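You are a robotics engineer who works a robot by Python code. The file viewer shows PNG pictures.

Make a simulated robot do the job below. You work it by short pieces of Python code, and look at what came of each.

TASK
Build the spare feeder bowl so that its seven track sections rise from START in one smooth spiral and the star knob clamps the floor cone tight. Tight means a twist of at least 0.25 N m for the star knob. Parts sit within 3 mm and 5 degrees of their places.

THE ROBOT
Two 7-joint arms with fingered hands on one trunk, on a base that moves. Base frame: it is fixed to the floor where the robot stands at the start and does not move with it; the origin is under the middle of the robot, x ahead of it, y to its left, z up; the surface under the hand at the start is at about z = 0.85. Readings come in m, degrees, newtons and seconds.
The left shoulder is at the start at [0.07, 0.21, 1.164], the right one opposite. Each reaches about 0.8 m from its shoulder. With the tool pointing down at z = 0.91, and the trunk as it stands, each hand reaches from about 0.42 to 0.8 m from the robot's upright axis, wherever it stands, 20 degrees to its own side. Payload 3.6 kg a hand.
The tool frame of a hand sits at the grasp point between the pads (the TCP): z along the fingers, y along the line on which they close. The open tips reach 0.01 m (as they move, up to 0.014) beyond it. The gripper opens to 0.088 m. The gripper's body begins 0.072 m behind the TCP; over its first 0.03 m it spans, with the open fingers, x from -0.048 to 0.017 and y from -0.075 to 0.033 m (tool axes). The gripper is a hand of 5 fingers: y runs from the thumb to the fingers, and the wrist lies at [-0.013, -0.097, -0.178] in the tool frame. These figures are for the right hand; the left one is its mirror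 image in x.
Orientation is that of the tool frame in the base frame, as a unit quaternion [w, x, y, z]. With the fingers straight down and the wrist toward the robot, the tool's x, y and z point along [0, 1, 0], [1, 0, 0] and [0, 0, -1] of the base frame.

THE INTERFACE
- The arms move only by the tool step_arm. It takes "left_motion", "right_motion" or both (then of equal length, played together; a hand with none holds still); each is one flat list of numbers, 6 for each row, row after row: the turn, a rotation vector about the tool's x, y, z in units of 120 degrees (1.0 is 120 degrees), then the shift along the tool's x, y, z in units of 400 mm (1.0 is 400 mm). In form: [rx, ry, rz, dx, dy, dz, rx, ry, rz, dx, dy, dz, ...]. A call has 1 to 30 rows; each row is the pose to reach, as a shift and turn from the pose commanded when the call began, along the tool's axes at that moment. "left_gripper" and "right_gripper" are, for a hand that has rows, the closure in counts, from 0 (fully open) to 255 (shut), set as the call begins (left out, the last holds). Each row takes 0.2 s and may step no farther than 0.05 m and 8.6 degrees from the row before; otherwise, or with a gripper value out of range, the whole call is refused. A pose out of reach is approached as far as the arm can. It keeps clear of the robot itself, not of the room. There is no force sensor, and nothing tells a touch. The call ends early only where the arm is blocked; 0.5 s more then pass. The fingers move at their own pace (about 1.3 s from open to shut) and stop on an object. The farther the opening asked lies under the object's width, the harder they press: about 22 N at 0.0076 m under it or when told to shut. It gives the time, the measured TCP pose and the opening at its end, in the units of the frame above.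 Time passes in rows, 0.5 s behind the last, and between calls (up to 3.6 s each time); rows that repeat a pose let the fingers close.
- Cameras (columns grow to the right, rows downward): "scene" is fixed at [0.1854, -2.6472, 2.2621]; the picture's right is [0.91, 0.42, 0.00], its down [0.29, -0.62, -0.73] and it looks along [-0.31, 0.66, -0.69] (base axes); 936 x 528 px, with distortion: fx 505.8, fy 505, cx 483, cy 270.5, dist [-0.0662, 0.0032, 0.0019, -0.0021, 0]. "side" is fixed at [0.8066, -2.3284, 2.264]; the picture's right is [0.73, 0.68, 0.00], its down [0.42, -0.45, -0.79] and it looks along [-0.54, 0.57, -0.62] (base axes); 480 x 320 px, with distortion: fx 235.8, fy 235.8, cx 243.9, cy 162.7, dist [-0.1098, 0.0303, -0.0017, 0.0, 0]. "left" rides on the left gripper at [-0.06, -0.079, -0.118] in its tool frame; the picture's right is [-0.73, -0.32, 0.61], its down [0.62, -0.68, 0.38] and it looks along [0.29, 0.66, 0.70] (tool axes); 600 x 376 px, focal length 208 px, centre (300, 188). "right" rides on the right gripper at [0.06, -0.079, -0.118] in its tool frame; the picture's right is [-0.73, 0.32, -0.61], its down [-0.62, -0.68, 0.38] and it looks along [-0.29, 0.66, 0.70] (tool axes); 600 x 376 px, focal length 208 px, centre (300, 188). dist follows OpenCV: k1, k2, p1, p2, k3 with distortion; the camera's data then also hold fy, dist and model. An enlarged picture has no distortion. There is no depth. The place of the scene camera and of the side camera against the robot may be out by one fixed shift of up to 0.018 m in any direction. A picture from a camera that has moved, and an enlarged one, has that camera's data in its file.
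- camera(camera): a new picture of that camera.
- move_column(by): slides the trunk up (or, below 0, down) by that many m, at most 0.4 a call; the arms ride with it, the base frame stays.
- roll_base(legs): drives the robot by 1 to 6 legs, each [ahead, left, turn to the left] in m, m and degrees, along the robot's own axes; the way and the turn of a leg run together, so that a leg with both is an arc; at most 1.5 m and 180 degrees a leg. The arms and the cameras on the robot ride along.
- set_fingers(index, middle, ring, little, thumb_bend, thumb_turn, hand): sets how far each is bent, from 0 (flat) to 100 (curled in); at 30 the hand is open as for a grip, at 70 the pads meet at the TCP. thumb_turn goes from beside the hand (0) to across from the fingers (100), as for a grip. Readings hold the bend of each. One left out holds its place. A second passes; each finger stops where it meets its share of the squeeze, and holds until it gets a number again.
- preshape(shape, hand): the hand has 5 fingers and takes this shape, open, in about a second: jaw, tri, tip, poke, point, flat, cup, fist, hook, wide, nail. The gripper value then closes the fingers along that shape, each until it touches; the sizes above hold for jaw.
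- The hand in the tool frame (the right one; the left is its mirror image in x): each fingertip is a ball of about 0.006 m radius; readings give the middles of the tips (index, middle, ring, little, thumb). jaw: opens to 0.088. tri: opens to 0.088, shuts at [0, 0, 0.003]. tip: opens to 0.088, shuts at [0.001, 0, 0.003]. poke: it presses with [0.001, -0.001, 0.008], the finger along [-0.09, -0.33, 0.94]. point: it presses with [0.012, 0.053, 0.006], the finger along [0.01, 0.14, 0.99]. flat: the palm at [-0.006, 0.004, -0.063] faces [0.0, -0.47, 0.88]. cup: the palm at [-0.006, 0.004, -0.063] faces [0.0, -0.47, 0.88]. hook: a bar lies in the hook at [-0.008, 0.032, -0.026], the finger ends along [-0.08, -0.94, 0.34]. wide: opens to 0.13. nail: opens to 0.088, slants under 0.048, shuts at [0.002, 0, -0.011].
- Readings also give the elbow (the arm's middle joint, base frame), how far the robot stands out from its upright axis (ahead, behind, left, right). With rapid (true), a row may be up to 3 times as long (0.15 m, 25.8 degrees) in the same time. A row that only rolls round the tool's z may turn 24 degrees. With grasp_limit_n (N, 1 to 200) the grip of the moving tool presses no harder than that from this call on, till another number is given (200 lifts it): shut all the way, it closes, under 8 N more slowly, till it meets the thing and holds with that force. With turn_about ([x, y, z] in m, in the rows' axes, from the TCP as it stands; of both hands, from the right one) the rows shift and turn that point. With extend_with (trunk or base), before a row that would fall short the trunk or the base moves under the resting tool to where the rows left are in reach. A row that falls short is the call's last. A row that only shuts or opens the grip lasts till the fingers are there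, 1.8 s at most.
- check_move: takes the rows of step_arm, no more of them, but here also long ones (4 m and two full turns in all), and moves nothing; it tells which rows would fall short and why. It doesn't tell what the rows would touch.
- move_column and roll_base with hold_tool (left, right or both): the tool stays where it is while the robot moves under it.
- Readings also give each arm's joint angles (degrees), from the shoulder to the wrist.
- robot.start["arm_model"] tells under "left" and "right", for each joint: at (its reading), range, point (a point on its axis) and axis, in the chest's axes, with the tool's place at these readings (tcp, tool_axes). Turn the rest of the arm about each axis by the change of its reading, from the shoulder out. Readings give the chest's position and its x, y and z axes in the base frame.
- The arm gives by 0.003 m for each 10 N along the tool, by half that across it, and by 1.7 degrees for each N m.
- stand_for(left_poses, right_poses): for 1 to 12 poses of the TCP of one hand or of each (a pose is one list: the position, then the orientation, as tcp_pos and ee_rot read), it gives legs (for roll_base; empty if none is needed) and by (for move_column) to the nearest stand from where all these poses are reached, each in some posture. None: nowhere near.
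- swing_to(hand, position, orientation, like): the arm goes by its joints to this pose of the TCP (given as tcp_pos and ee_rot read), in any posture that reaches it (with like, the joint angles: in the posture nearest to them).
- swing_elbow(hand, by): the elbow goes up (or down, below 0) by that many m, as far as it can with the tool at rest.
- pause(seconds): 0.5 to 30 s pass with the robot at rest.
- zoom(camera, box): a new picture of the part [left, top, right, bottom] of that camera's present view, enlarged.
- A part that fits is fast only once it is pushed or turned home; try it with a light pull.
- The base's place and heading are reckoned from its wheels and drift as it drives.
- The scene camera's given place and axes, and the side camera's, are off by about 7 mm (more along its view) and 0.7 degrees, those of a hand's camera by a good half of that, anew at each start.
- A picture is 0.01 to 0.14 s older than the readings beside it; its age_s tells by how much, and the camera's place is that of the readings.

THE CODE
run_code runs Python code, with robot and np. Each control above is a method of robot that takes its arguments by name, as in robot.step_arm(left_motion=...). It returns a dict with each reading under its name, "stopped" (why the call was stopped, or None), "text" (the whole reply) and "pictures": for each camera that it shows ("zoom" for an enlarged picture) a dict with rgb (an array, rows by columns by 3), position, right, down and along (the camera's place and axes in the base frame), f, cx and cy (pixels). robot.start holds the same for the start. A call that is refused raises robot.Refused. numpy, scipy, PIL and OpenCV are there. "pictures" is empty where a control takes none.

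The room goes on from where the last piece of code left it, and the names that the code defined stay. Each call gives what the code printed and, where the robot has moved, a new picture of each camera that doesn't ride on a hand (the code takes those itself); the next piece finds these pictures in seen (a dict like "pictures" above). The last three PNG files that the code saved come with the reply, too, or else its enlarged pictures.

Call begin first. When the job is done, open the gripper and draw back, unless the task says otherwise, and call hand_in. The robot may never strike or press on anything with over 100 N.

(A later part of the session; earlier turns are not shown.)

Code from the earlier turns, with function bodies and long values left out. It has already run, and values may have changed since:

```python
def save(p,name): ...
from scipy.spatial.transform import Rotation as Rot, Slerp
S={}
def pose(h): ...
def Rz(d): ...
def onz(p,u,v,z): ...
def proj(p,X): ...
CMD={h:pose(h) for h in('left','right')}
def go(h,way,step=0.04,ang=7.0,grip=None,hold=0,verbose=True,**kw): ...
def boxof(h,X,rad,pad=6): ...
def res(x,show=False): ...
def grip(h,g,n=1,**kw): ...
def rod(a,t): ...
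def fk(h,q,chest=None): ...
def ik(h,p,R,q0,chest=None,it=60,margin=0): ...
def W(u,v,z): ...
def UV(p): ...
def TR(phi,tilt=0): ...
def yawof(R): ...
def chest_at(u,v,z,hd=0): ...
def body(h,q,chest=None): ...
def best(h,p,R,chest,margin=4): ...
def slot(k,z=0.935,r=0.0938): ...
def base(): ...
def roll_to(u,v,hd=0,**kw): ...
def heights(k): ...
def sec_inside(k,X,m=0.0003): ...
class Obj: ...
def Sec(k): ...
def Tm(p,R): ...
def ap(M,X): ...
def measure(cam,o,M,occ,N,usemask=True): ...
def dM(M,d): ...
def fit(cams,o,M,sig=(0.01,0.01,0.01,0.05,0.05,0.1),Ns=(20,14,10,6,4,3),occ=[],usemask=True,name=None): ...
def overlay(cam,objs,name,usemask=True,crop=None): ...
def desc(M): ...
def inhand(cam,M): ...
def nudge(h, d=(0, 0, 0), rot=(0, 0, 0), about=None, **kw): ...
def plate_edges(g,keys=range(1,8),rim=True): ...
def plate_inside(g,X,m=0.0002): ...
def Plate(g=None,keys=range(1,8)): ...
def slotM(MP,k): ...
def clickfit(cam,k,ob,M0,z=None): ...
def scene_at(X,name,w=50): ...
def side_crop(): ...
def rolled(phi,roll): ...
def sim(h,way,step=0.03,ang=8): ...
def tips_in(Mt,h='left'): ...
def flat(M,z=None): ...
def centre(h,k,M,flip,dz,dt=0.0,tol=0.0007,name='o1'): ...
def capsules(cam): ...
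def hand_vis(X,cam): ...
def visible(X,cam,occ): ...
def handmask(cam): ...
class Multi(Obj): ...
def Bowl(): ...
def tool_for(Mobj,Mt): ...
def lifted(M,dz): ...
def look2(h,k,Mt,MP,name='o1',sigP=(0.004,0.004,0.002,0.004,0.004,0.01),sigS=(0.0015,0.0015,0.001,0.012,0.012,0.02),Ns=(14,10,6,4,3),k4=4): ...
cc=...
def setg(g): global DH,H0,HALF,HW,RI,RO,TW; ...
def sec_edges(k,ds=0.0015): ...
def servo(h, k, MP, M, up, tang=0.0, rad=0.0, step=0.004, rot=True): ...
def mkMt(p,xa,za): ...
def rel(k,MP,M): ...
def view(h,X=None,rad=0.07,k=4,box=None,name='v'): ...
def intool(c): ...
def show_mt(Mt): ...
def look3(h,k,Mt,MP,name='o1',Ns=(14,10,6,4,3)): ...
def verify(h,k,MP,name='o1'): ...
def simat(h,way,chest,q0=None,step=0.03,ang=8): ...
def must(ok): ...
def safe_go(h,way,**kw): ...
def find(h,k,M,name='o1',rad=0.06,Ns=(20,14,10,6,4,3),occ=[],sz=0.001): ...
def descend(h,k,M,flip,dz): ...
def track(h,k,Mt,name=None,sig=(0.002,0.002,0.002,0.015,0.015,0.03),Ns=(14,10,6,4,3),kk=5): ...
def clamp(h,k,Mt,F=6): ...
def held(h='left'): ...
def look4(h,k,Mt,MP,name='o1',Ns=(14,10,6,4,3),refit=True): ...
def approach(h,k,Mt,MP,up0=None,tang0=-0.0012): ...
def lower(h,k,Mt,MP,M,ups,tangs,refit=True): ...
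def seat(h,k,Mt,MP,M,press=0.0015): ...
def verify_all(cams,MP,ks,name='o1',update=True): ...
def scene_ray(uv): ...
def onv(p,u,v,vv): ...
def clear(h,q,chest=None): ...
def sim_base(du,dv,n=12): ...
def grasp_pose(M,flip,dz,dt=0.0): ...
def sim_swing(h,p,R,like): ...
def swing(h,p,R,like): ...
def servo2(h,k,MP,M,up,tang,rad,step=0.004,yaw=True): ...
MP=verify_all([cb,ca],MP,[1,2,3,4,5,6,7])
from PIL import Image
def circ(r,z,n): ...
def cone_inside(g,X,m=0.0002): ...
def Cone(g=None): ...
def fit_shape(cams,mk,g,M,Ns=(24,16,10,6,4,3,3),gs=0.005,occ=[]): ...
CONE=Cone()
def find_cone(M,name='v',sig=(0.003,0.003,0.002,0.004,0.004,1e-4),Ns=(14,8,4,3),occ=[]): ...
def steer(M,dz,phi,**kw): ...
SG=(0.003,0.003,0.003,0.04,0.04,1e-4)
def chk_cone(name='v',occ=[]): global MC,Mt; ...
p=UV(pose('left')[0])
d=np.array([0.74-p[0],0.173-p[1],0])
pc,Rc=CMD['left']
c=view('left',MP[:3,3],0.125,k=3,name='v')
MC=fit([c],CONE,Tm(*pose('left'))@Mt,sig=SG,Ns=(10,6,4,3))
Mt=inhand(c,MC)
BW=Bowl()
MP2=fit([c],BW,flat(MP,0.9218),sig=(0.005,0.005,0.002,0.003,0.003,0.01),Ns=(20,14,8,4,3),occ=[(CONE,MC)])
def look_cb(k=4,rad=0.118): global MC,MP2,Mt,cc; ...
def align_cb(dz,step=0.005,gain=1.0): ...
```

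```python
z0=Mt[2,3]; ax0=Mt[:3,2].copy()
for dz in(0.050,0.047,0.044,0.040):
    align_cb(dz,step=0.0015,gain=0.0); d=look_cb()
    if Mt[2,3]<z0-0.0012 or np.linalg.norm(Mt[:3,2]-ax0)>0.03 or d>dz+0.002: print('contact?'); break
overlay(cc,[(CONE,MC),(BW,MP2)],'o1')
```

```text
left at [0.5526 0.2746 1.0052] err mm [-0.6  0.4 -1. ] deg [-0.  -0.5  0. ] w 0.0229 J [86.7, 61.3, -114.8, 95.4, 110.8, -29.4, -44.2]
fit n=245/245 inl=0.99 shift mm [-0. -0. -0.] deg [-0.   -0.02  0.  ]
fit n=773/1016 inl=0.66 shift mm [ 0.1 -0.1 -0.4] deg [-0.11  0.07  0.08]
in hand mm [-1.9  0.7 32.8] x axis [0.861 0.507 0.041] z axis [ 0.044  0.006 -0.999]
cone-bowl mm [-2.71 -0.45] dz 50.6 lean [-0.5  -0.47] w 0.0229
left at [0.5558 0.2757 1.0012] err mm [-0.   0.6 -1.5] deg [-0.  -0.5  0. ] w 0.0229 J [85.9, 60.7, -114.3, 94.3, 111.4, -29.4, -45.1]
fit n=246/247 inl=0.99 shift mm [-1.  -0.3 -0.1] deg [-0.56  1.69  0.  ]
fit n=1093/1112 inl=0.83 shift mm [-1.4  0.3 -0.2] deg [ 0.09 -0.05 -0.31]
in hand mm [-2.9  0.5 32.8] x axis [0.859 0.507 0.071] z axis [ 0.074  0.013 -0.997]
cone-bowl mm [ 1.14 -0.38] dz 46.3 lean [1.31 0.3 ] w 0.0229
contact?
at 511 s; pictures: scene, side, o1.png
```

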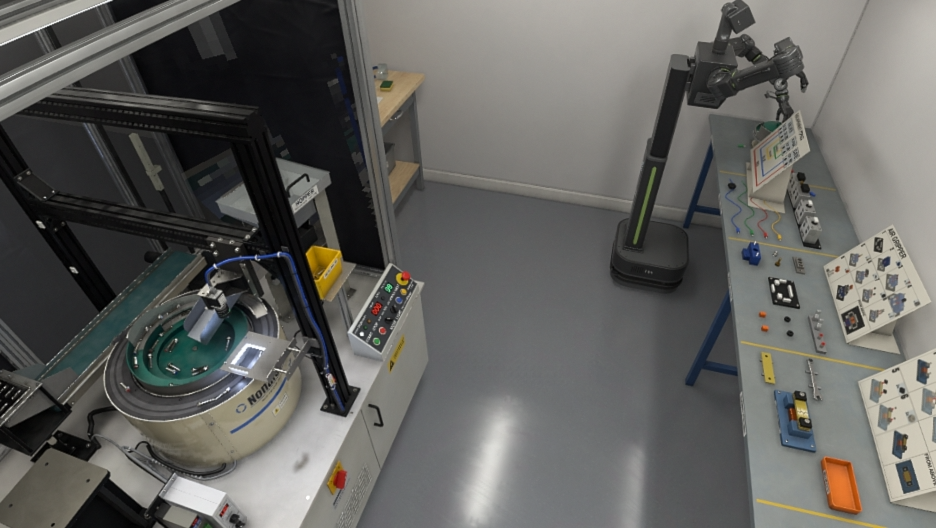

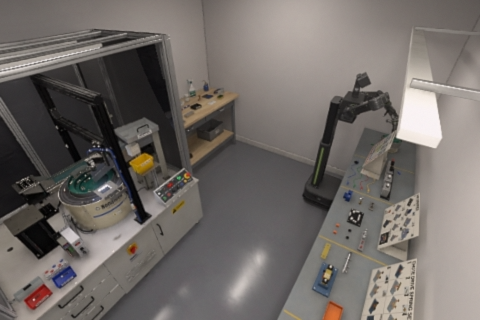

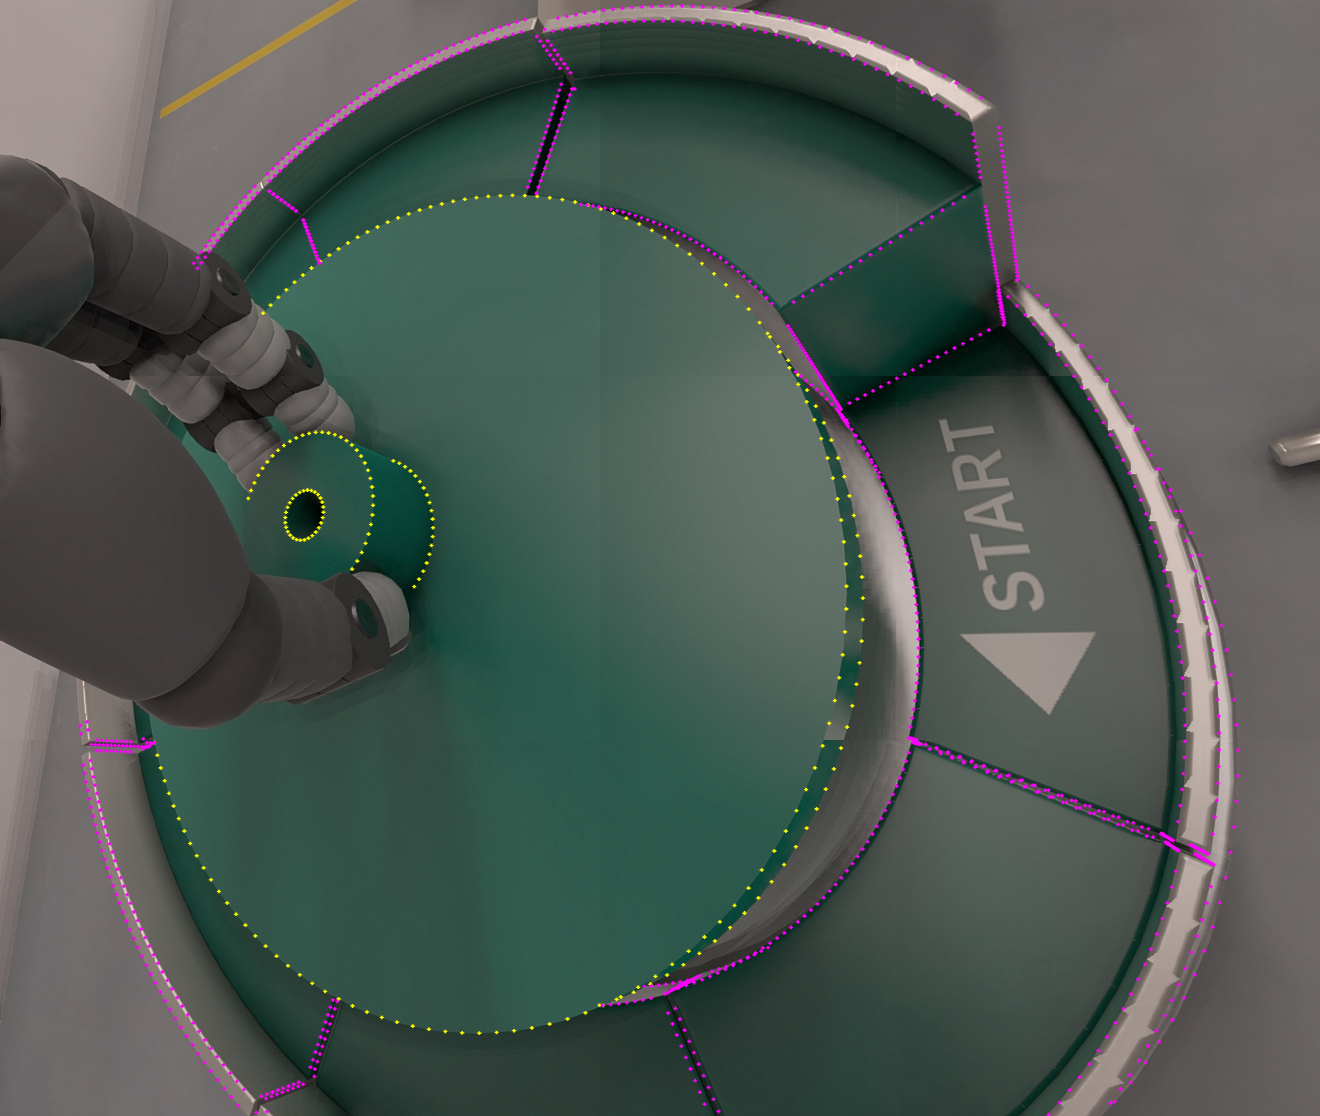

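```python
def look_cb(k=4,rad=0.118):
    global MC,Mt,MP2,cc
    cc=c=view('left',MP2[:3,3],rad,k=k,name='v')
    MC=fit([c],CONE,Tm(*pose('left'))@Mt,sig=SG,Ns=(10,6,4,3),occ=[(BW,MP2)])
    MP2=fit([c],BW,flat(MP2,0.9222),sig=(0.003,0.003,0.002,0.003,0.003,0.01),Ns=(24,20,14,10,8,4,3),occ=[(CONE,MC)])
    Mt=inhand(c,MC); d=MC[:3,3]-MP2[:3,3]; z=MP2[:3,2]; dz=d@z; lat=d-dz*z
    print('cone-bowl mm',(UV(lat)[:2]*1000).round(2),'dz',round(dz*1000,1),'lean',np.degrees(UV(MC[:3,2]-z)[:2]).round(2),'w',S['left_grip_width']); return dz
must(nudge('left',(-0.001,0,-0.002),step=0.001)); look_cb()
z0=Mt[2,3]
for i in range(3):
    must(nudge('left',(0,0,-0.004),step=0.0015)); d=look_cb()
    if Mt[2,3]<z0-0.0012 or abs(Mt[0,2])>0.1: print('contact?'); break
overlay(cc,[(CONE,MC),(BW,MP2)],'o1')
```

```text
left at [0.555  0.2746 0.9999] err mm [ 0.2 -0.3 -0.8] deg [-0.  -0.5  0. ] w 0.0229 J [85.7, 60.8, -114.3, 94.4, 111.3, -29.2, -45.2]
fit n=248/248 inl=0.99 shift mm [ 0.7  0.3 -0.1] deg [ 0.5  -1.17 -0.  ]
fit n=1101/1120 inl=0.84 shift mm [-0.3 -1.   0.3] deg [ 0.09 -0.04 -0.02]
in hand mm [-2.2  0.6 32.9] x axis [0.86  0.507 0.05 ] z axis [ 0.052  0.01  -0.999]
cone-bowl mm [ 1.17 -0.07] dz 44.4 lean [ 0.14 -0.2 ] w 0.0229
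left at [0.5548 0.2766 0.9961] err mm [-0.   1.7 -0.6] deg [-0.  -0.5  0. ] w 0.0229 J [84.9, 60.5, -114.1, 93.9, 111.5, -28.8, -45.6]
fit n=246/247 inl=0.99 shift mm [-0.4 -0.1 -0.1] deg [-0.29  0.61 -0.  ]
fit n=1130/1150 inl=0.81 shift mm [-0.   2.3  0.7] deg [ 0.02 -0.04  0.02]
in hand mm [-2.6  0.5 33. ] x axis [0.86  0.507 0.061] z axis [ 0.064  0.011 -0.998]
cone-bowl mm [ 1.   -0.61] dz 40.1 lean [0.74 0.01] w 0.0229
left at [0.5561 0.2757 0.9907] err mm [ 1.3  0.8 -2. ] deg [-0.  -0.5  0. ] w 0.0229 J [84.2, 60.2, -113.9, 93.4, 111.7, -28.4, -46.1]
fit n=243/243 inl=0.98 shift mm [ 0.2  0.  -0.1] deg [ 0.04 -0.44 -0.  ]
fit n=1158/1179 inl=0.79 shift mm [ 1.4 -1.2 -0.3] deg [-0.01 -0.03  0.01]
in hand mm [-2.4  0.6 33.1] x axis [0.86  0.507 0.053] z axis [ 0.057  0.008 -0.998]
cone-bowl mm [ 1.   -0.51] dz 35.6 lean [ 0.29 -0.06] w 0.0229
left at [0.554  0.2748 0.9875] err mm [-0.8 -0.1 -1.2] deg [-0.3 -0.1  0.2] w 0.0229 J [83.3, 60.0, -113.5, 92.7, 112.5, -28.6, -47.0]
fit n=237/237 inl=0.99 shift mm [ 0.2  0.1 -0.1] deg [ 0.17 -0.34 -0.  ]
fit n=1138/1165 inl=0.80 shift mm [-1.8 -0.7  0.2] deg [-0.06 -0.03  0.12]
in hand mm [-2.2  0.6 33.1] x axis [0.861 0.507 0.047] z axis [ 0.051  0.007 -0.999]
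cone-bowl mm [ 0.49 -0.31] dz 31.9 lean [ 0.38 -0.08] w 0.0229
at 515 s; pictures: scene, side, o1.png
```

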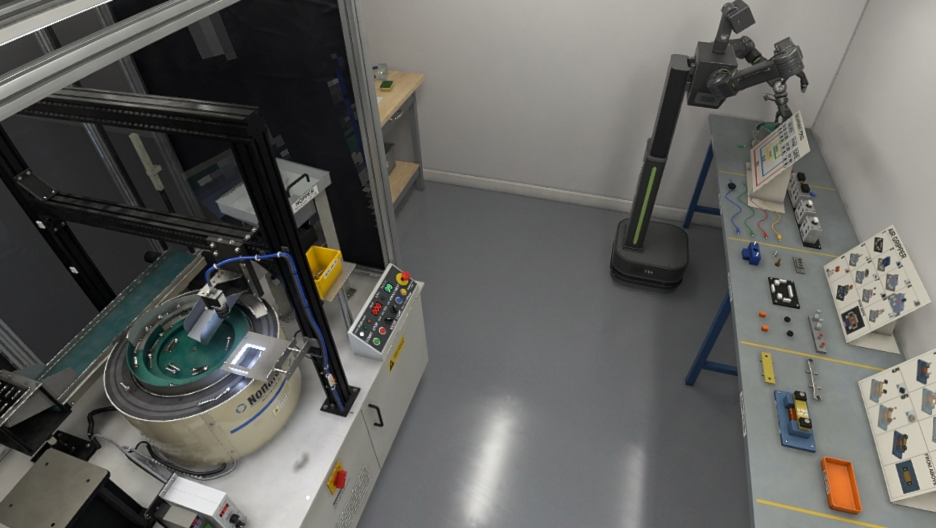

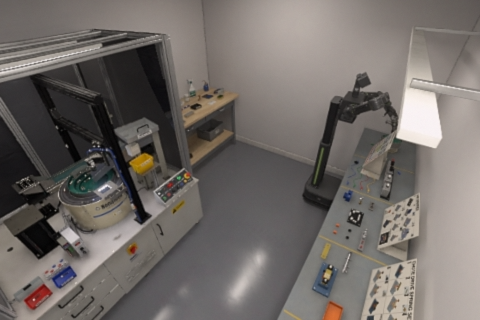

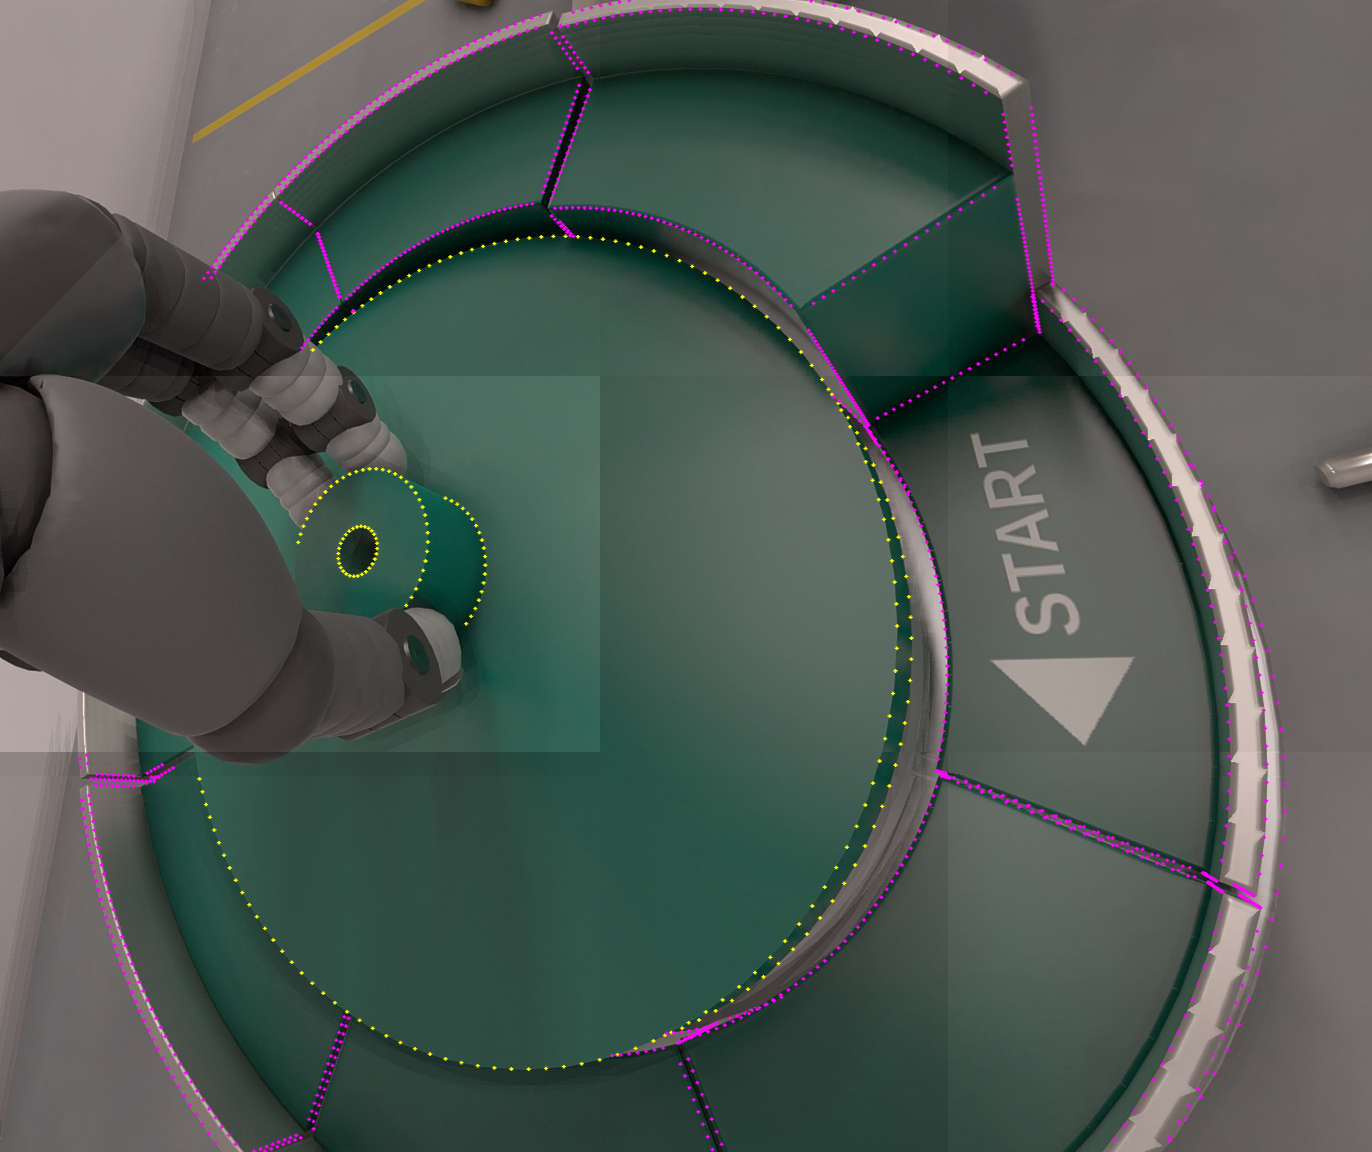

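```python
z0=Mt[2,3]; d=0.0319
while d>0.0008:
    s_=min(0.008,d+0.0005) if d>0.005 else d+0.0008
    if d>0.005: s_=min(s_,d-0.003)
    must(nudge('left',(0,0,-s_),step=0.002)); d0=d; d=look_cb()
    if Mt[2,3]<z0-0.0008 or abs(Mt[0,2])>0.1 or d0-d<s_*0.5: print('contact'); break
overlay(cc,[(CONE,MC),(BW,MP2)],'o1')
```

```text
left at [0.5562 0.2735 0.98  ] err mm [ 1.4 -1.4 -0.7] deg [-0.2  0.  -0.1] w 0.0229 J [81.9, 59.3, -113.0, 91.7, 113.0, -28.0, -48.0]
fit n=238/239 inl=1.00 shift mm [-0.3  0.  -0.1] deg [0.1  0.45 0.  ]
fit n=1156/1175 inl=0.78 shift mm [ 1.5 -1.1  0.8] deg [ 0.06  0.01 -0.28]
in hand mm [-2.4  0.5 33.2] x axis [0.86  0.507 0.055] z axis [ 0.057  0.013 -0.998]
cone-bowl mm [ 0.53 -0.77] dz 23.7 lean [ 0.94 -0.16] w 0.0229
left at [0.5555 0.2739 0.9726] err mm [ 0.7 -1.  -0.1] deg [-0.1  0.1  0.1] w 0.0229 J [81.7, 58.4, -114.4, 90.5, 114.8, -26.6, -49.8]
fit n=247/248 inl=0.98 shift mm [-0.4  0.  -0.4] deg [-0.16  0.21  0.  ]
fit n=1190/1218 inl=0.78 shift mm [-0.8  0.6  1.5] deg [0.09 0.05 0.1 ]
in hand mm [-2.7  0.3 33.7] x axis [0.86  0.507 0.059] z axis [ 0.061  0.012 -0.998]
cone-bowl mm [ 0.32 -0.73] dz 15.2 lean [ 1.12 -0.07] w 0.0229
left at [0.5551 0.2756 0.9656] err mm [0.3 0.7 0.9] deg [-0.3  0.   0.2] w 0.0229 J [80.3, 57.9, -113.8, 89.5, 115.4, -26.2, -50.9]
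fit n=228/232 inl=0.97 shift mm [-0.3 -0.  -0.5] deg [-0.01  0.16  0.  ]
fit n=1193/1223 inl=0.77 shift mm [-0.1  1.5  1.7] deg [-0.12 -0.01  0.14]
in hand mm [-2.9  0.1 34.1] x axis [0.86  0.507 0.062] z axis [ 0.064  0.014 -0.998]
cone-bowl mm [ 0.13 -0.65] dz 7.5 lean [ 1.31 -0.04] w 0.0229
left at [0.555  0.2742 0.9591] err mm [ 0.2 -0.7 -1.1] deg [-0.3  0.   0.2] w 0.0229 J [79.3, 57.5, -113.5, 88.9, 115.6, -25.9, -51.5]
fit n=219/223 inl=0.94 shift mm [ 0.4  0.2 -0.3] deg [-0.02 -0.2  -0.  ]
fit n=1183/1209 inl=0.78 shift mm [ 0.  -1.2  0.5] deg [-0.13 -0.02 -0.03]
in hand mm [-2.5  0.2 34.5] x axis [0.86  0.507 0.058] z axis [ 0.061  0.011 -0.998]
cone-bowl mm [ 0.19 -0.6 ] dz 1.8 lean [ 1.12 -0.02] w 0.0229
left at [0.5545 0.2748 0.9572] err mm [-0.3 -0.1 -0.3] deg [-0.3  0.   0.2] w 0.0229 J [78.8, 57.4, -113.2, 88.5, 115.9, -25.8, -52.1]
fit n=227/229 inl=0.94 shift mm [0.7 0.  0. ] deg [ 0.26 -1.23 -0.  ]
fit n=1186/1218 inl=0.77 shift mm [-0.5  0.3  0.6] deg [-0.1  -0.03  0.04]
in hand mm [-1.9  0.5 34.5] x axis [0.861 0.507 0.037] z axis [ 0.04   0.004 -0.999]
cone-bowl mm [ 1.02 -0.22] dz -0.1 lean [-0.11 -0.26] w 0.0229
at 521 s; pictures: scene, side, o1.png
```

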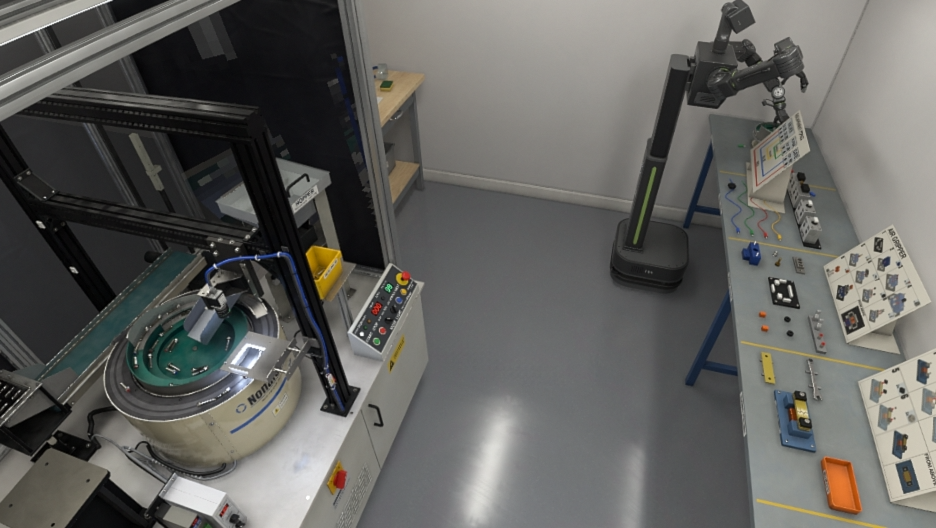

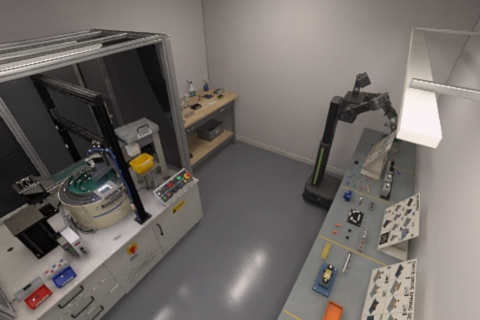

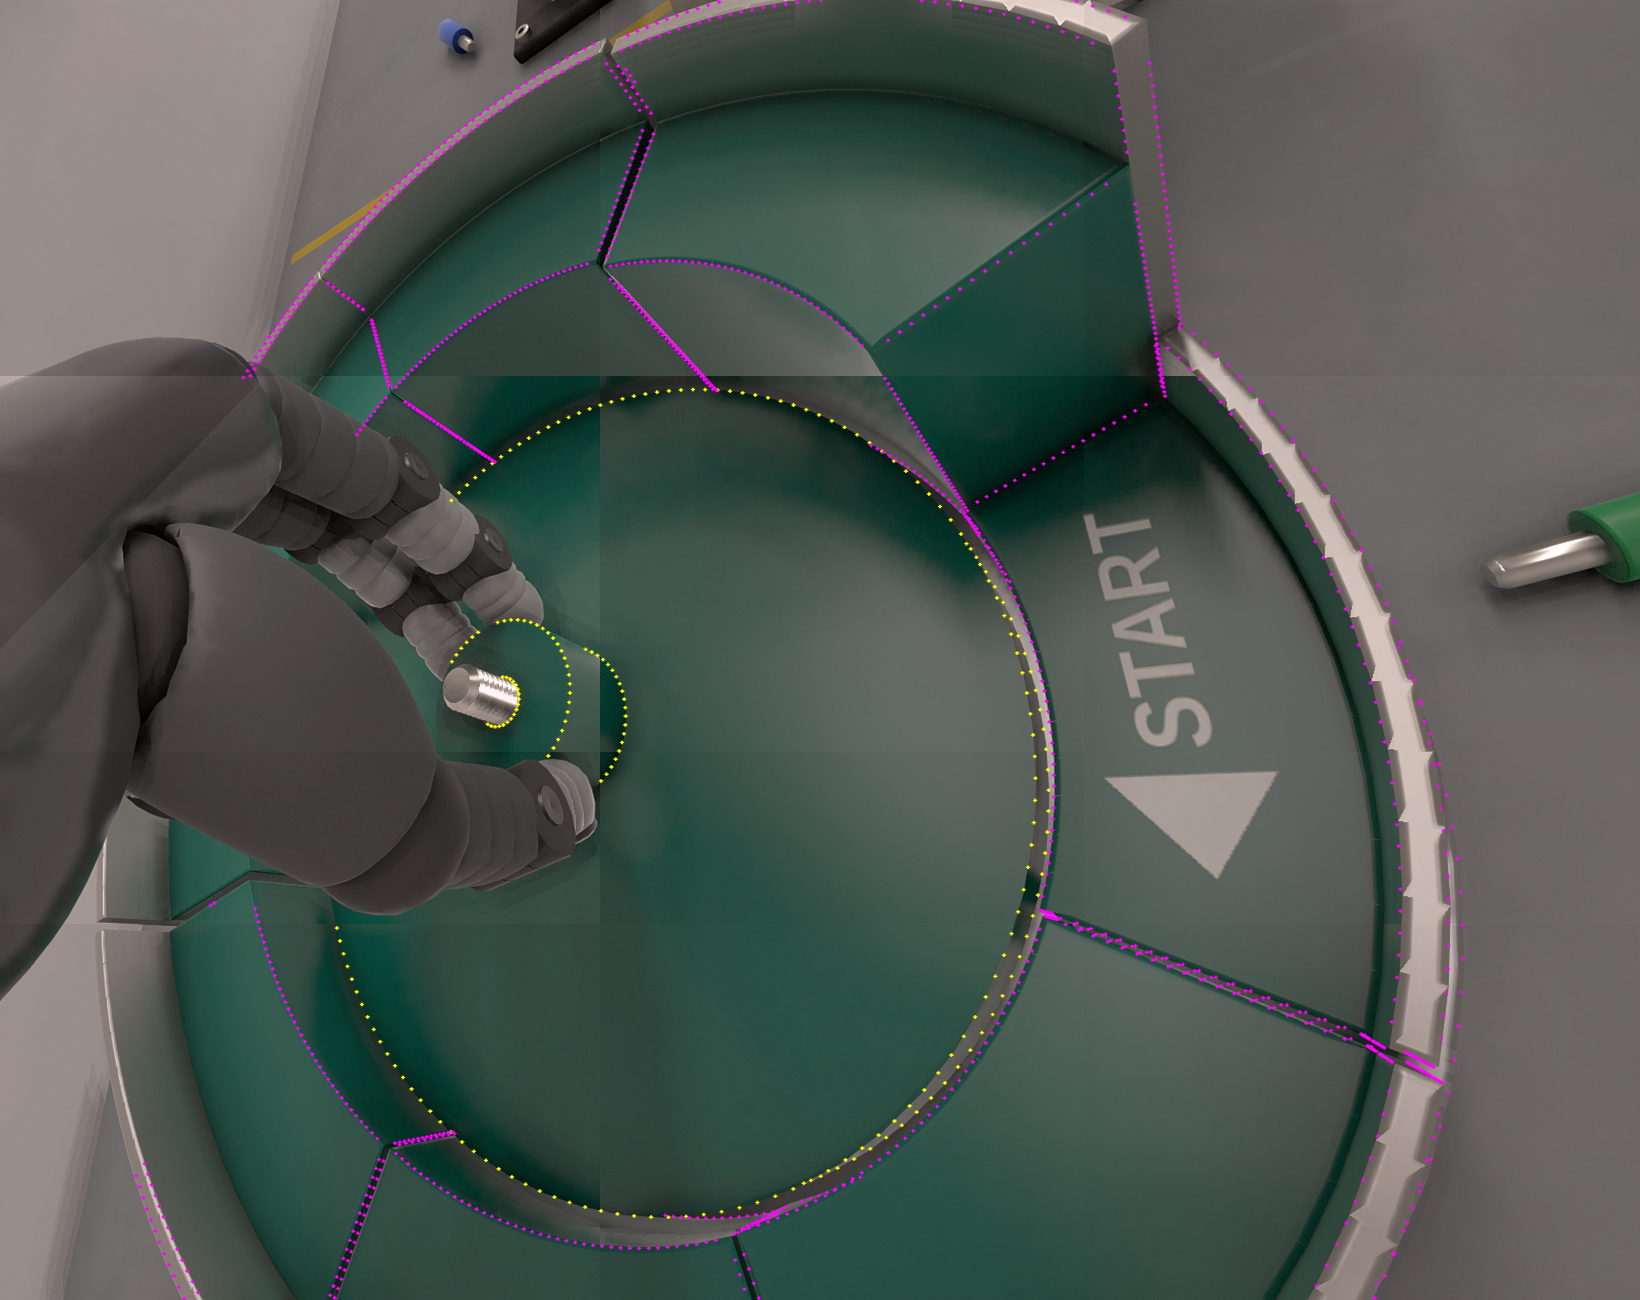

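```python
must(nudge('left',(0,0,-0.0008),step=0.002))
grip('left',140,grasp_limit_n=6); grip('left',115)
STUD=MC[:3,3]+[0,0,0.045]
t,R=pose('left'); c0=view('left',box=boxof('left',STUD+[0,0,-0.02],0.012),k=6,name='st1')
uv=proj(c0,STUD[None])[0].astype(int); Image.fromarray(c0['rgb'][max(uv[1]-90,0):uv[1]+90,max(uv[0]-120,0):uv[0]+120]).resize((960,720),Image.BICUBIC).save('st1.png')
must(nudge('left',(0,0,0.04),step=0.008))
c1=view('left',box=boxof('left',STUD+[0,0,-0.02],0.03),k=6,name='st2'); save(c1,'st2.png')
```

```text
left at [0.5545 0.2748 0.9571] err mm [-0.3 -0.1  0.4] deg [-0.3 -0.1  0. ] w 0.0229 J [78.8, 57.5, -113.1, 88.5, 115.9, -25.8, -52.1]
140 w 0.0393 [51.0, 52.0, 96.0, 97.0, 52.0, 100.0] [[-0.0085, 0.0255, 0.0035], [0.0076, 0.0257, 0.0041], [0.0215, -0.0062, -0.0483], [0.0314, -0.006, -0.0532], [0.0006, -0.0275, 0.0022]] None
115 w 0.0469 [48.0, 48.0, 95.0, 96.0, 49.0, 100.0] [[-0.007, 0.0297, 0.0038], [0.0061, 0.0303, 0.0034], [0.021, -0.0064, -0.0457], [0.0298, -0.0069, -0.0522], [-0.0001, -0.0311, 0.0017]] None
left at [0.5568 0.2737 0.9957] err mm [ 2.  -1.2 -1. ] deg [-0.2  0.   0.1] w 0.0469 J [84.2, 60.2, -113.2, 93.1, 112.3, -29.5, -46.3]
at 525 s; pictures: scene, side, st1.png, st2.png
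```

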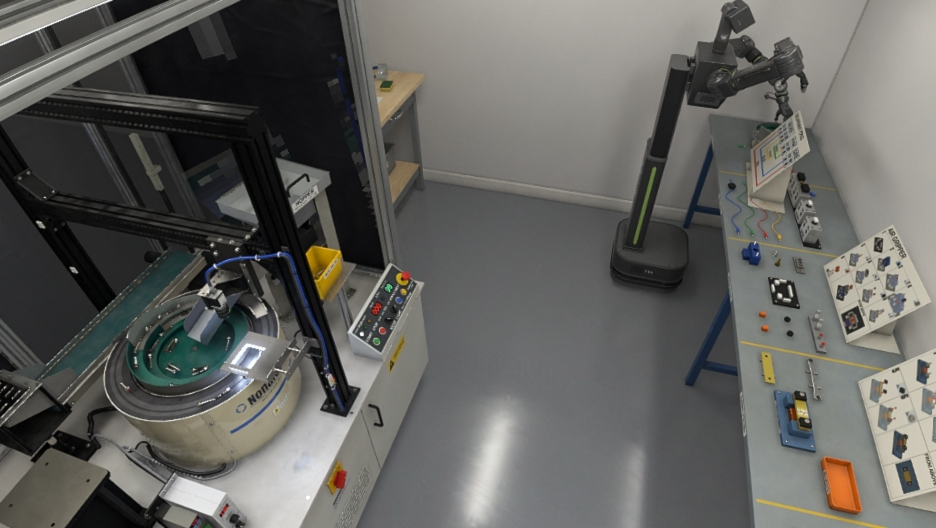

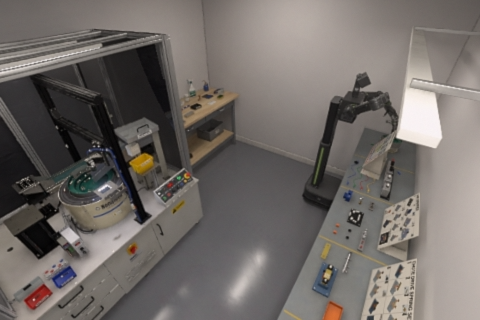

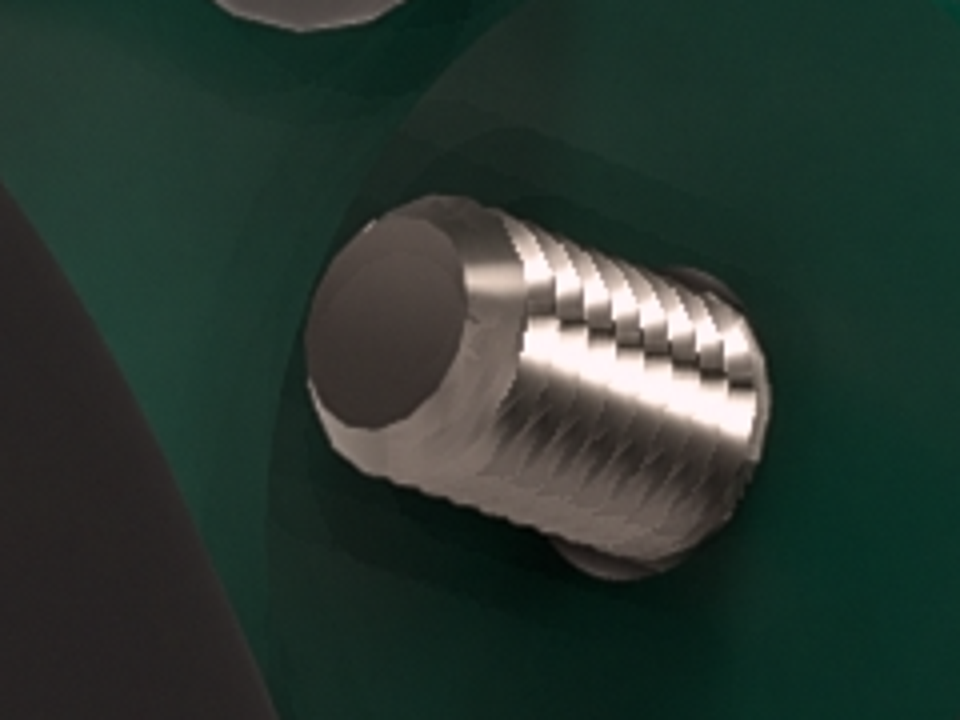

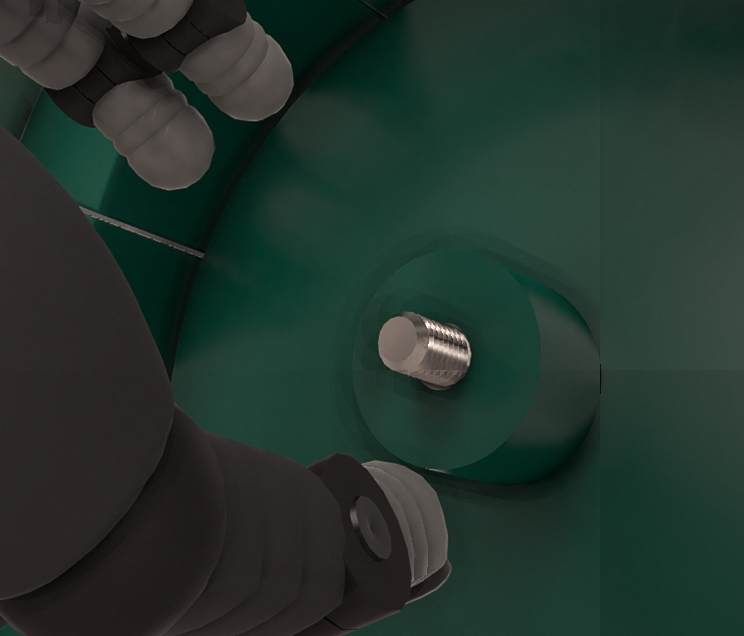

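```python
MCONE_REL=np.linalg.inv(MP2)@MC
must(nudge('left',(0,0,0.07),step=0.02))
safe_go('left',(W(0.56,0.20,1.10),TR(-75)))
ca=view('left',MP2[:3,3],0.125,k=4,name='v')
MC=fit([ca],CONE,flat(MC,0.9222),sig=(0.003,0.003,0.002,0.004,0.004,1e-4),Ns=(14,8,4,3),occ=[(BW,MP2)])
MP2=fit([ca],BW,flat(MP2,0.9222),sig=(0.003,0.003,0.002,0.003,0.003,0.01),Ns=(24,20,14,10,8,4,3),occ=[(CONE,MC)])
print(desc(MC)); print(desc(MP2)); overlay(ca,[(CONE,MC),(BW,MP2)],'o1')
for (bu,bv,hd) in [(-0.15,-0.45,0),(-0.2,-0.45,0),(-0.2,-0.35,0),(-0.15,-0.3,-20)]:
  for phi in(-60,-30,0,30):
    print(bu,bv,hd,phi,end=' ')
    ch=chest_at(bu,bv,1.336,hd)
    simat('left',[(W(0.33,-0.25,1.05),TR(phi)),(W(0.345,-0.31,0.96),TR(phi)),(W(0.345,-0.31,0.875),TR(phi))],ch)
```

```text
left at [0.5568 0.2775 1.0661] err mm [ 2.   2.6 -0.6] deg [-0.2  0.   0.1] w 0.0469 J [95.0, 64.1, -113.9, 99.1, 110.9, -37.3, -39.9]
sim ok {'side': 0.088, 'back': 0.26, 'sign': 0.187, 'panel': 0.365} [  96.   69. -109.   97.  123.  -54.  -62.]
left at [0.5158 0.2944 1.0989] err mm [ 0.1 -1.6 -1.1] deg [ 0.  -0.2  0.1] w 0.0473 J [95.2, 69.7, -107.7, 98.6, 122.1, -54.1, -60.7]
  clear {'side': 0.087, 'back': 0.28, 'sign': 0.195, 'panel': 0.384}
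fit n=280/280 inl=0.96 shift mm [ 0.4 -0.7 -2.2] deg [-0.   -0.08 -0.  ]
fit n=1613/1618 inl=0.85 shift mm [ 0.1 -0.2 -0.5] deg [ 0.04 -0.    0.19]
uvz [0.5948 0.1708 0.92  ] dir -0.19 lean [-0.08  0.  ]
uvz [0.5935 0.1716 0.9217] dir -179.55 lean [-0.   -0.04]
-0.15 -0.45 0 -60 ok {'side': 0.455, 'back': 0.49, 'sign': 0.022, 'panel': 0.235} [95, 62, -117, 109, 100, -33, -23] [85, 46, -121, 98, 88, -20, -10] [72, 40, -119, 85, 94, -13, -22]
-0.15 -0.45 0 -30 ok {'side': 0.451, 'back': 0.487, 'sign': 0.02, 'panel': 0.232} [95, 63, -118, 119, 54, -38, 44] [79, 48, -114, 108, 35, -36, 61] [66, 42, -112, 95, 24, -30, 66]
-0.15 -0.45 0 0 ok {'side': 0.448, 'back': 0.49, 'sign': 0.025, 'panel': 0.235} [90, 58, -113, 124, 38, -62, 84] [78, 42, -114, 111, 27, -61, 95] [67, 36, -115, 98, 17, -54, 100]
-0.15 -0.45 0 30 ok {'side': 0.446, 'back': 0.499, 'sign': 0.034, 'panel': 0.244} [98, 46, -121, 122, 45, -80, 118] [85, 30, -122, 107, 39, -78, 126] [74, 25, -125, 94, 32, -71, 129]
-0.2 -0.45 0 -60 ok {'side': 0.46, 'back': 0.49, 'sign': 0.022, 'panel': 0.235} [93, 55, -114, 96, 110, -35, -33] [82, 41, -116, 85, 107, -24, -30] [68, 35, -109, 71, 113, -21, -44]
-0.2 -0.45 0 -30 ok {'side': 0.454, 'back': 0.487, 'sign': 0.02, 'panel': 0.232} [97, 56, -120, 107, 63, -33, 37] [82, 42, -116, 96, 46, -30, 53] [70, 36, -114, 82, 36, -23, 57]
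-0.2 -0.45 0 0 ok {'side': 0.452, 'back': 0.49, 'sign': 0.025, 'panel': 0.235} [92, 53, -113, 113, 43, -57, 80] [80, 38, -113, 99, 33, -55, 90] [69, 32, -115, 86, 24, -48, 95]
-0.2 -0.45 0 30 ok {'side': 0.45, 'back': 0.499, 'sign': 0.034, 'panel': 0.244} [89, 44, -110, 111, 45, -80, 107] [79, 30, -112, 95, 39, -76, 114] [69, 24, -115, 82, 33, -68, 117]
-0.2 -0.35 0 -60 ok {'side': 0.359, 'back': 0.49, 'sign': 0.022, 'panel': 0.235} [96, 41, -118, 98, 97, -28, -9] [85, 26, -120, 83, 92, -20, -4] [71, 21, -116, 68, 98, -17, -19]
-0.2 -0.35 0 -30 ok {'side': 0.357, 'back': 0.487, 'sign': 0.02, 'panel': 0.232} [94, 41, -116, 107, 53, -41, 56] [81, 27, -114, 92, 42, -38, 64] [70, 22, -115, 78, 33, -31, 67]
-0.2 -0.35 0 0 ok {'side': 0.354, 'back': 0.49, 'sign': 0.025, 'panel': 0.235} [90, 36, -110, 110, 43, -66, 90] [78, 22, -112, 93, 36, -62, 95] [69, 17, -114, 79, 28, -54, 98]
-0.2 -0.35 0 30 ok {'side': 0.352, 'back': 0.499, 'sign': 0.034, 'panel': 0.244} [96, 24, -118, 104, 54, -80, 120] [84, 10, -120, 85, 50, -75, 123] [73, 5, -124, 71, 45, -67, 124]
-0.15 -0.3 -20 -60 ok {'side': 0.388, 'back': 0.443, 'sign': 0.022, 'panel': 0.235} [95, 71, -119, 126, 60, -35, 27] [79, 54, -116, 111, 41, -29, 45] [66, 48, -112, 98, 29, -23, 50]
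-0.15 -0.3 -20 -30 ok {'side': 0.383, 'back': 0.438, 'sign': 0.02, 'panel': 0.232} [90, 68, -114, 133, 35, -57, 74] [77, 50, -115, 116, 23, -54, 86] [66, 44, -115, 103, 12, -48, 93]
-0.15 -0.3 -20 0 ok {'side': 0.381, 'back': 0.437, 'sign': 0.025, 'panel': 0.235} [93, 57, -118, 133, 36, -80, 109] [80, 40, -119, 115, 29, -76, 117] [70, 34, -121, 102, 21, -69, 121]
-0.15 -0.3 -20 30 ok {'side': 0.38, 'back': 0.436, 'sign': 0.034, 'panel': 0.244} [112, 34, -140, 127, 59, -80, 148] [96, 20, -138, 108, 56, -76, 152] [84, 15, -140, 95, 50, -71, 154]
at 527 s; pictures: scene, side, o1.png
```

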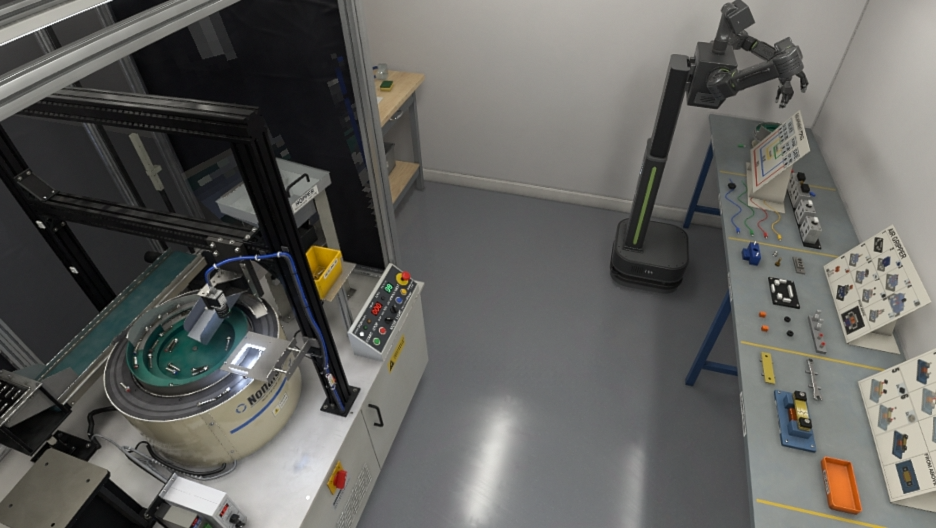

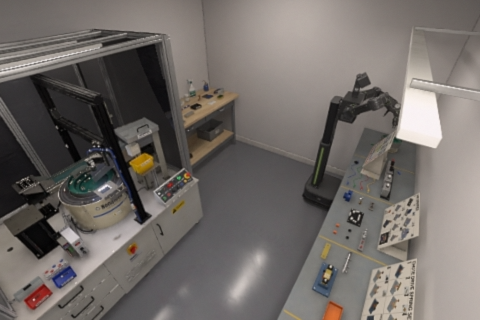

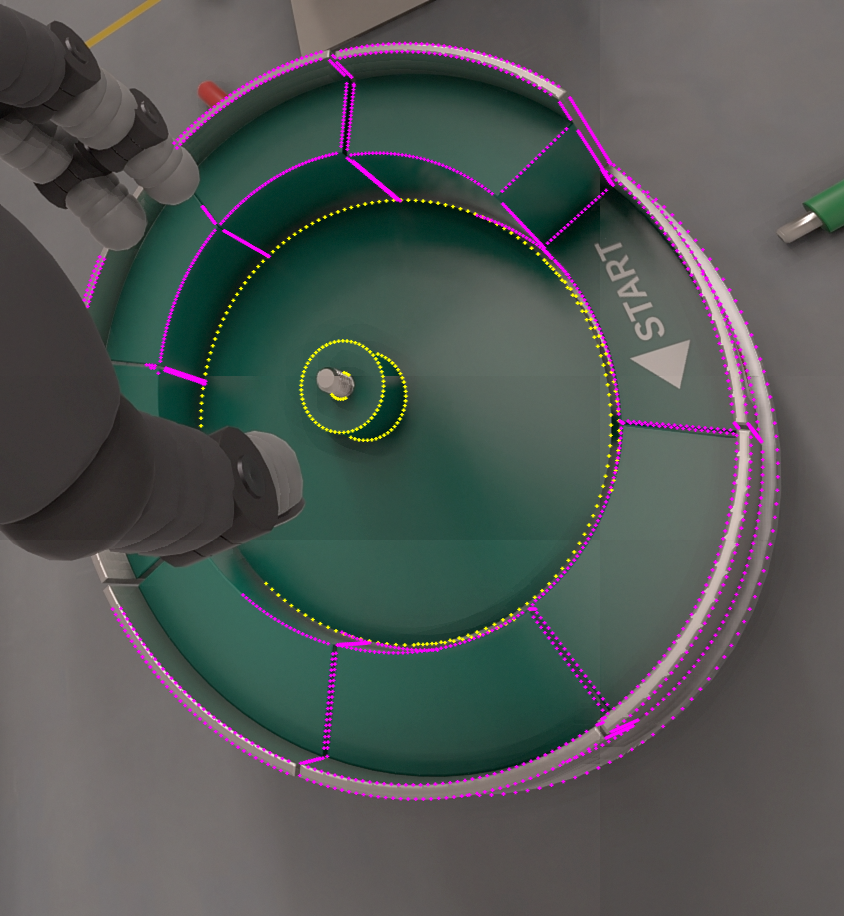

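```python
MP=MP2
safe_go('left',(W(0.56,0.16,1.08),TR(-30)))
assert sim_base(-0.275,0)>0.03
roll_to(-0.2,base()[1],0)
print(UV(pose('left')[0]))
assert sim_base(0,-0.37)>0.03
roll_to(-0.2,-0.455,0)
print(UV(pose('left')[0]))
safe_go('left',(W(0.31,-0.27,0.99),TR(-30)))
k1=view('left',W(0.345,-0.31,0.85),0.07,k=5,name='kn1'); save(k1,'kn1.png')
```

```text
sim ok {'side': 0.082, 'back': 0.272, 'sign': 0.174, 'panel': 0.352} [ 100.   70. -118.  118.   66.  -38.   29.]
left at [0.5228 0.2561 1.0804] err mm [-0.  -0.5  0.4] deg [-0.1 -0.2  0. ] w 0.0473 J [100.3, 70.4, -118.7, 119.0, 65.2, -37.3, 29.7]
  clear {'side': 0.085, 'back': 0.275, 'sign': 0.173, 'panel': 0.351}
{'lside': 0.085, 'lback': 0.275, 'lsign': 0.172, 'lpanel': 0.351, 'rside': 0.596, 'rback': 0.354, 'rsign': 0.148, 'rpanel': 0.371}
base [-0.1939 -0.0884  0.4   ] None out [0.536, 0.267, 0.564, 0.426] chest z 1.3433
[0.285  0.1582 1.081 ]
{'lside': 0.088, 'lback': 0.549, 'lsign': 0.17, 'lpanel': 0.332, 'rside': 0.599, 'rback': 0.628, 'rsign': 0.339, 'rpanel': 0.522}
base [-0.1962 -0.4577  0.4   ] None out [0.538, 0.267, 0.562, 0.428] chest z 1.3436
[ 0.2845 -0.2148  1.081 ]
sim ok {'side': 0.467, 'back': 0.522, 'sign': 0.096, 'panel': 0.276} [  85.   54. -117.  107.   45.  -32.   50.]
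left at [ 0.3525 -0.2086  0.9885] err mm [-0.4  2.2 -1.5] deg [-0.2  0.  -0.2] w 0.0473 J [83.2, 55.3, -114.9, 108.1, 45.0, -32.3, 48.6]
  clear {'side': 0.499, 'back': 0.525, 'sign': 0.099, 'panel': 0.279}
at 537 s; pictures: scene, side, kn1.png
```

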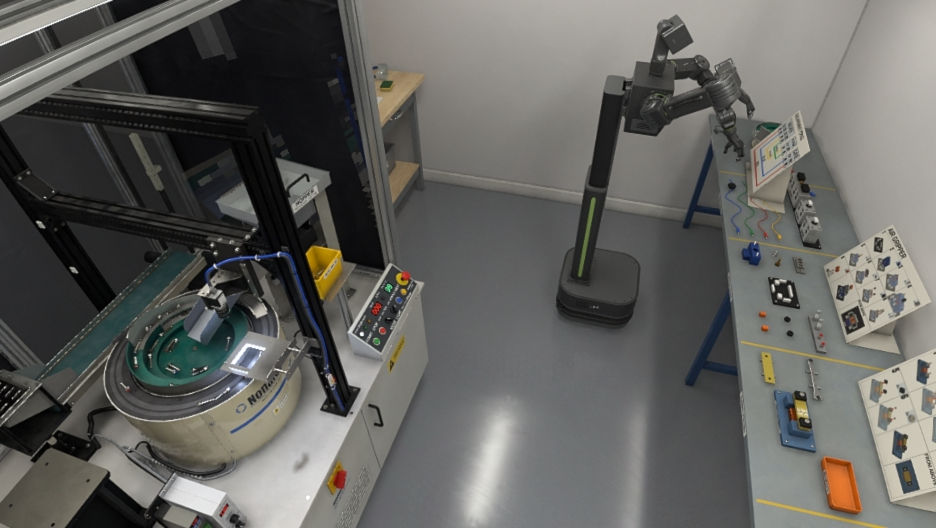

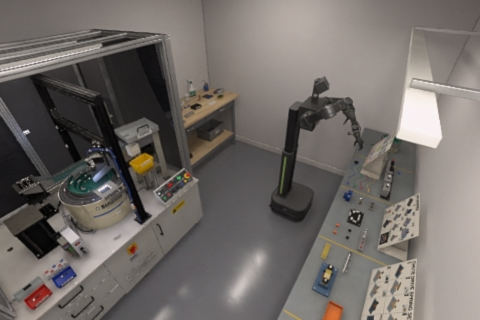

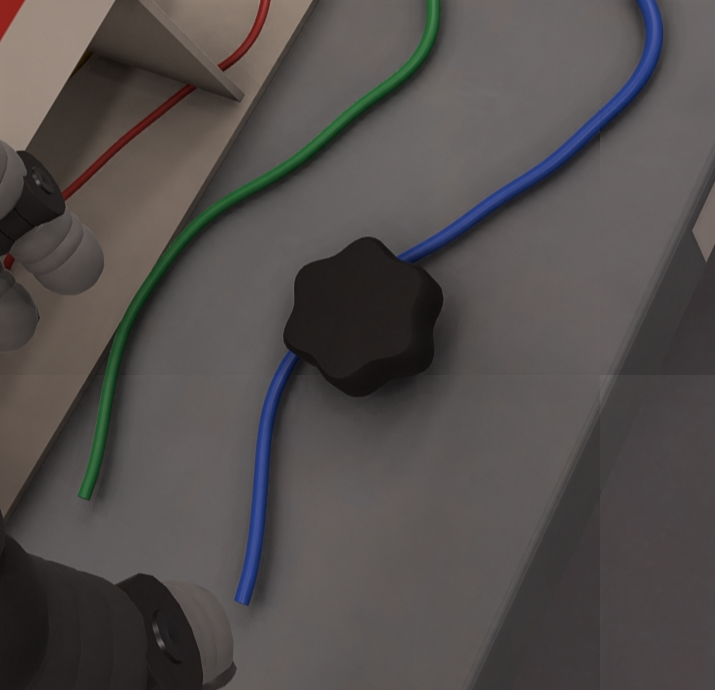

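```python
def bright(c,name,X=None,w=200,g=0.45,s=3):
    im=c['rgb']
    if X is not None:
        u,v=proj(c,np.array(X)[None])[0].astype(int); u0,v0=max(u-w,0),max(v-w,0); im=im[v0:v+w,u0:u+w]; print(name,'origin',u0,v0,'scale',s)
    im=np.clip(300*(im/255.)**g,0,255).astype(np.uint8); Image.fromarray(im).resize((im.shape[1]*s,im.shape[0]*s),Image.BICUBIC).save(name+'.png')
K0=onz(k1,355,307,0.878); print(UV(K0))
print(UV(TR(-10,-35)[:,2]),UV(TR(-10,35)[:,2]))
safe_go('left',(W(0.345,-0.305,0.935),TR(-30)))
k2=view('left',K0-[0,0,0.025],0.035,k=6,name='kn2'); bright(k2,'kn2',K0,160)
tl=-35 if UV(TR(-10,-35)[:,2])[0]>0 else 35
sim('left',[(W(0.29,-0.27,0.935),TR(-30)),(W(0.28,-0.25,0.895),TR(-10,tl))])
```

```text
[ 0.3446 -0.3198  0.878 ]
[ 0.5649 -0.0996 -0.8192] [-0.5649  0.0996 -0.8192]
sim ok {'side': 0.517, 'back': 0.487, 'sign': 0.038, 'panel': 0.232} [  76.   42. -113.   92.   42.  -28.   52.]
left at [ 0.3935 -0.2352  0.9341] err mm [-0.1  3.9 -0.9] deg [-0.1  0.1 -0.2] w 0.0473 J [75.9, 42.7, -113.7, 92.6, 42.1, -27.7, 52.0]
  clear {'side': 0.547, 'back': 0.489, 'sign': 0.04, 'panel': 0.235}
kn2 origin 205 177 scale 3
sim ok {'side': 0.492, 'back': 0.505, 'sign': 0.057, 'panel': 0.251} [ 23.  53. -77. 100. -57. -44. 117.]
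at 538 s; pictures: scene, side, kn2.png
```

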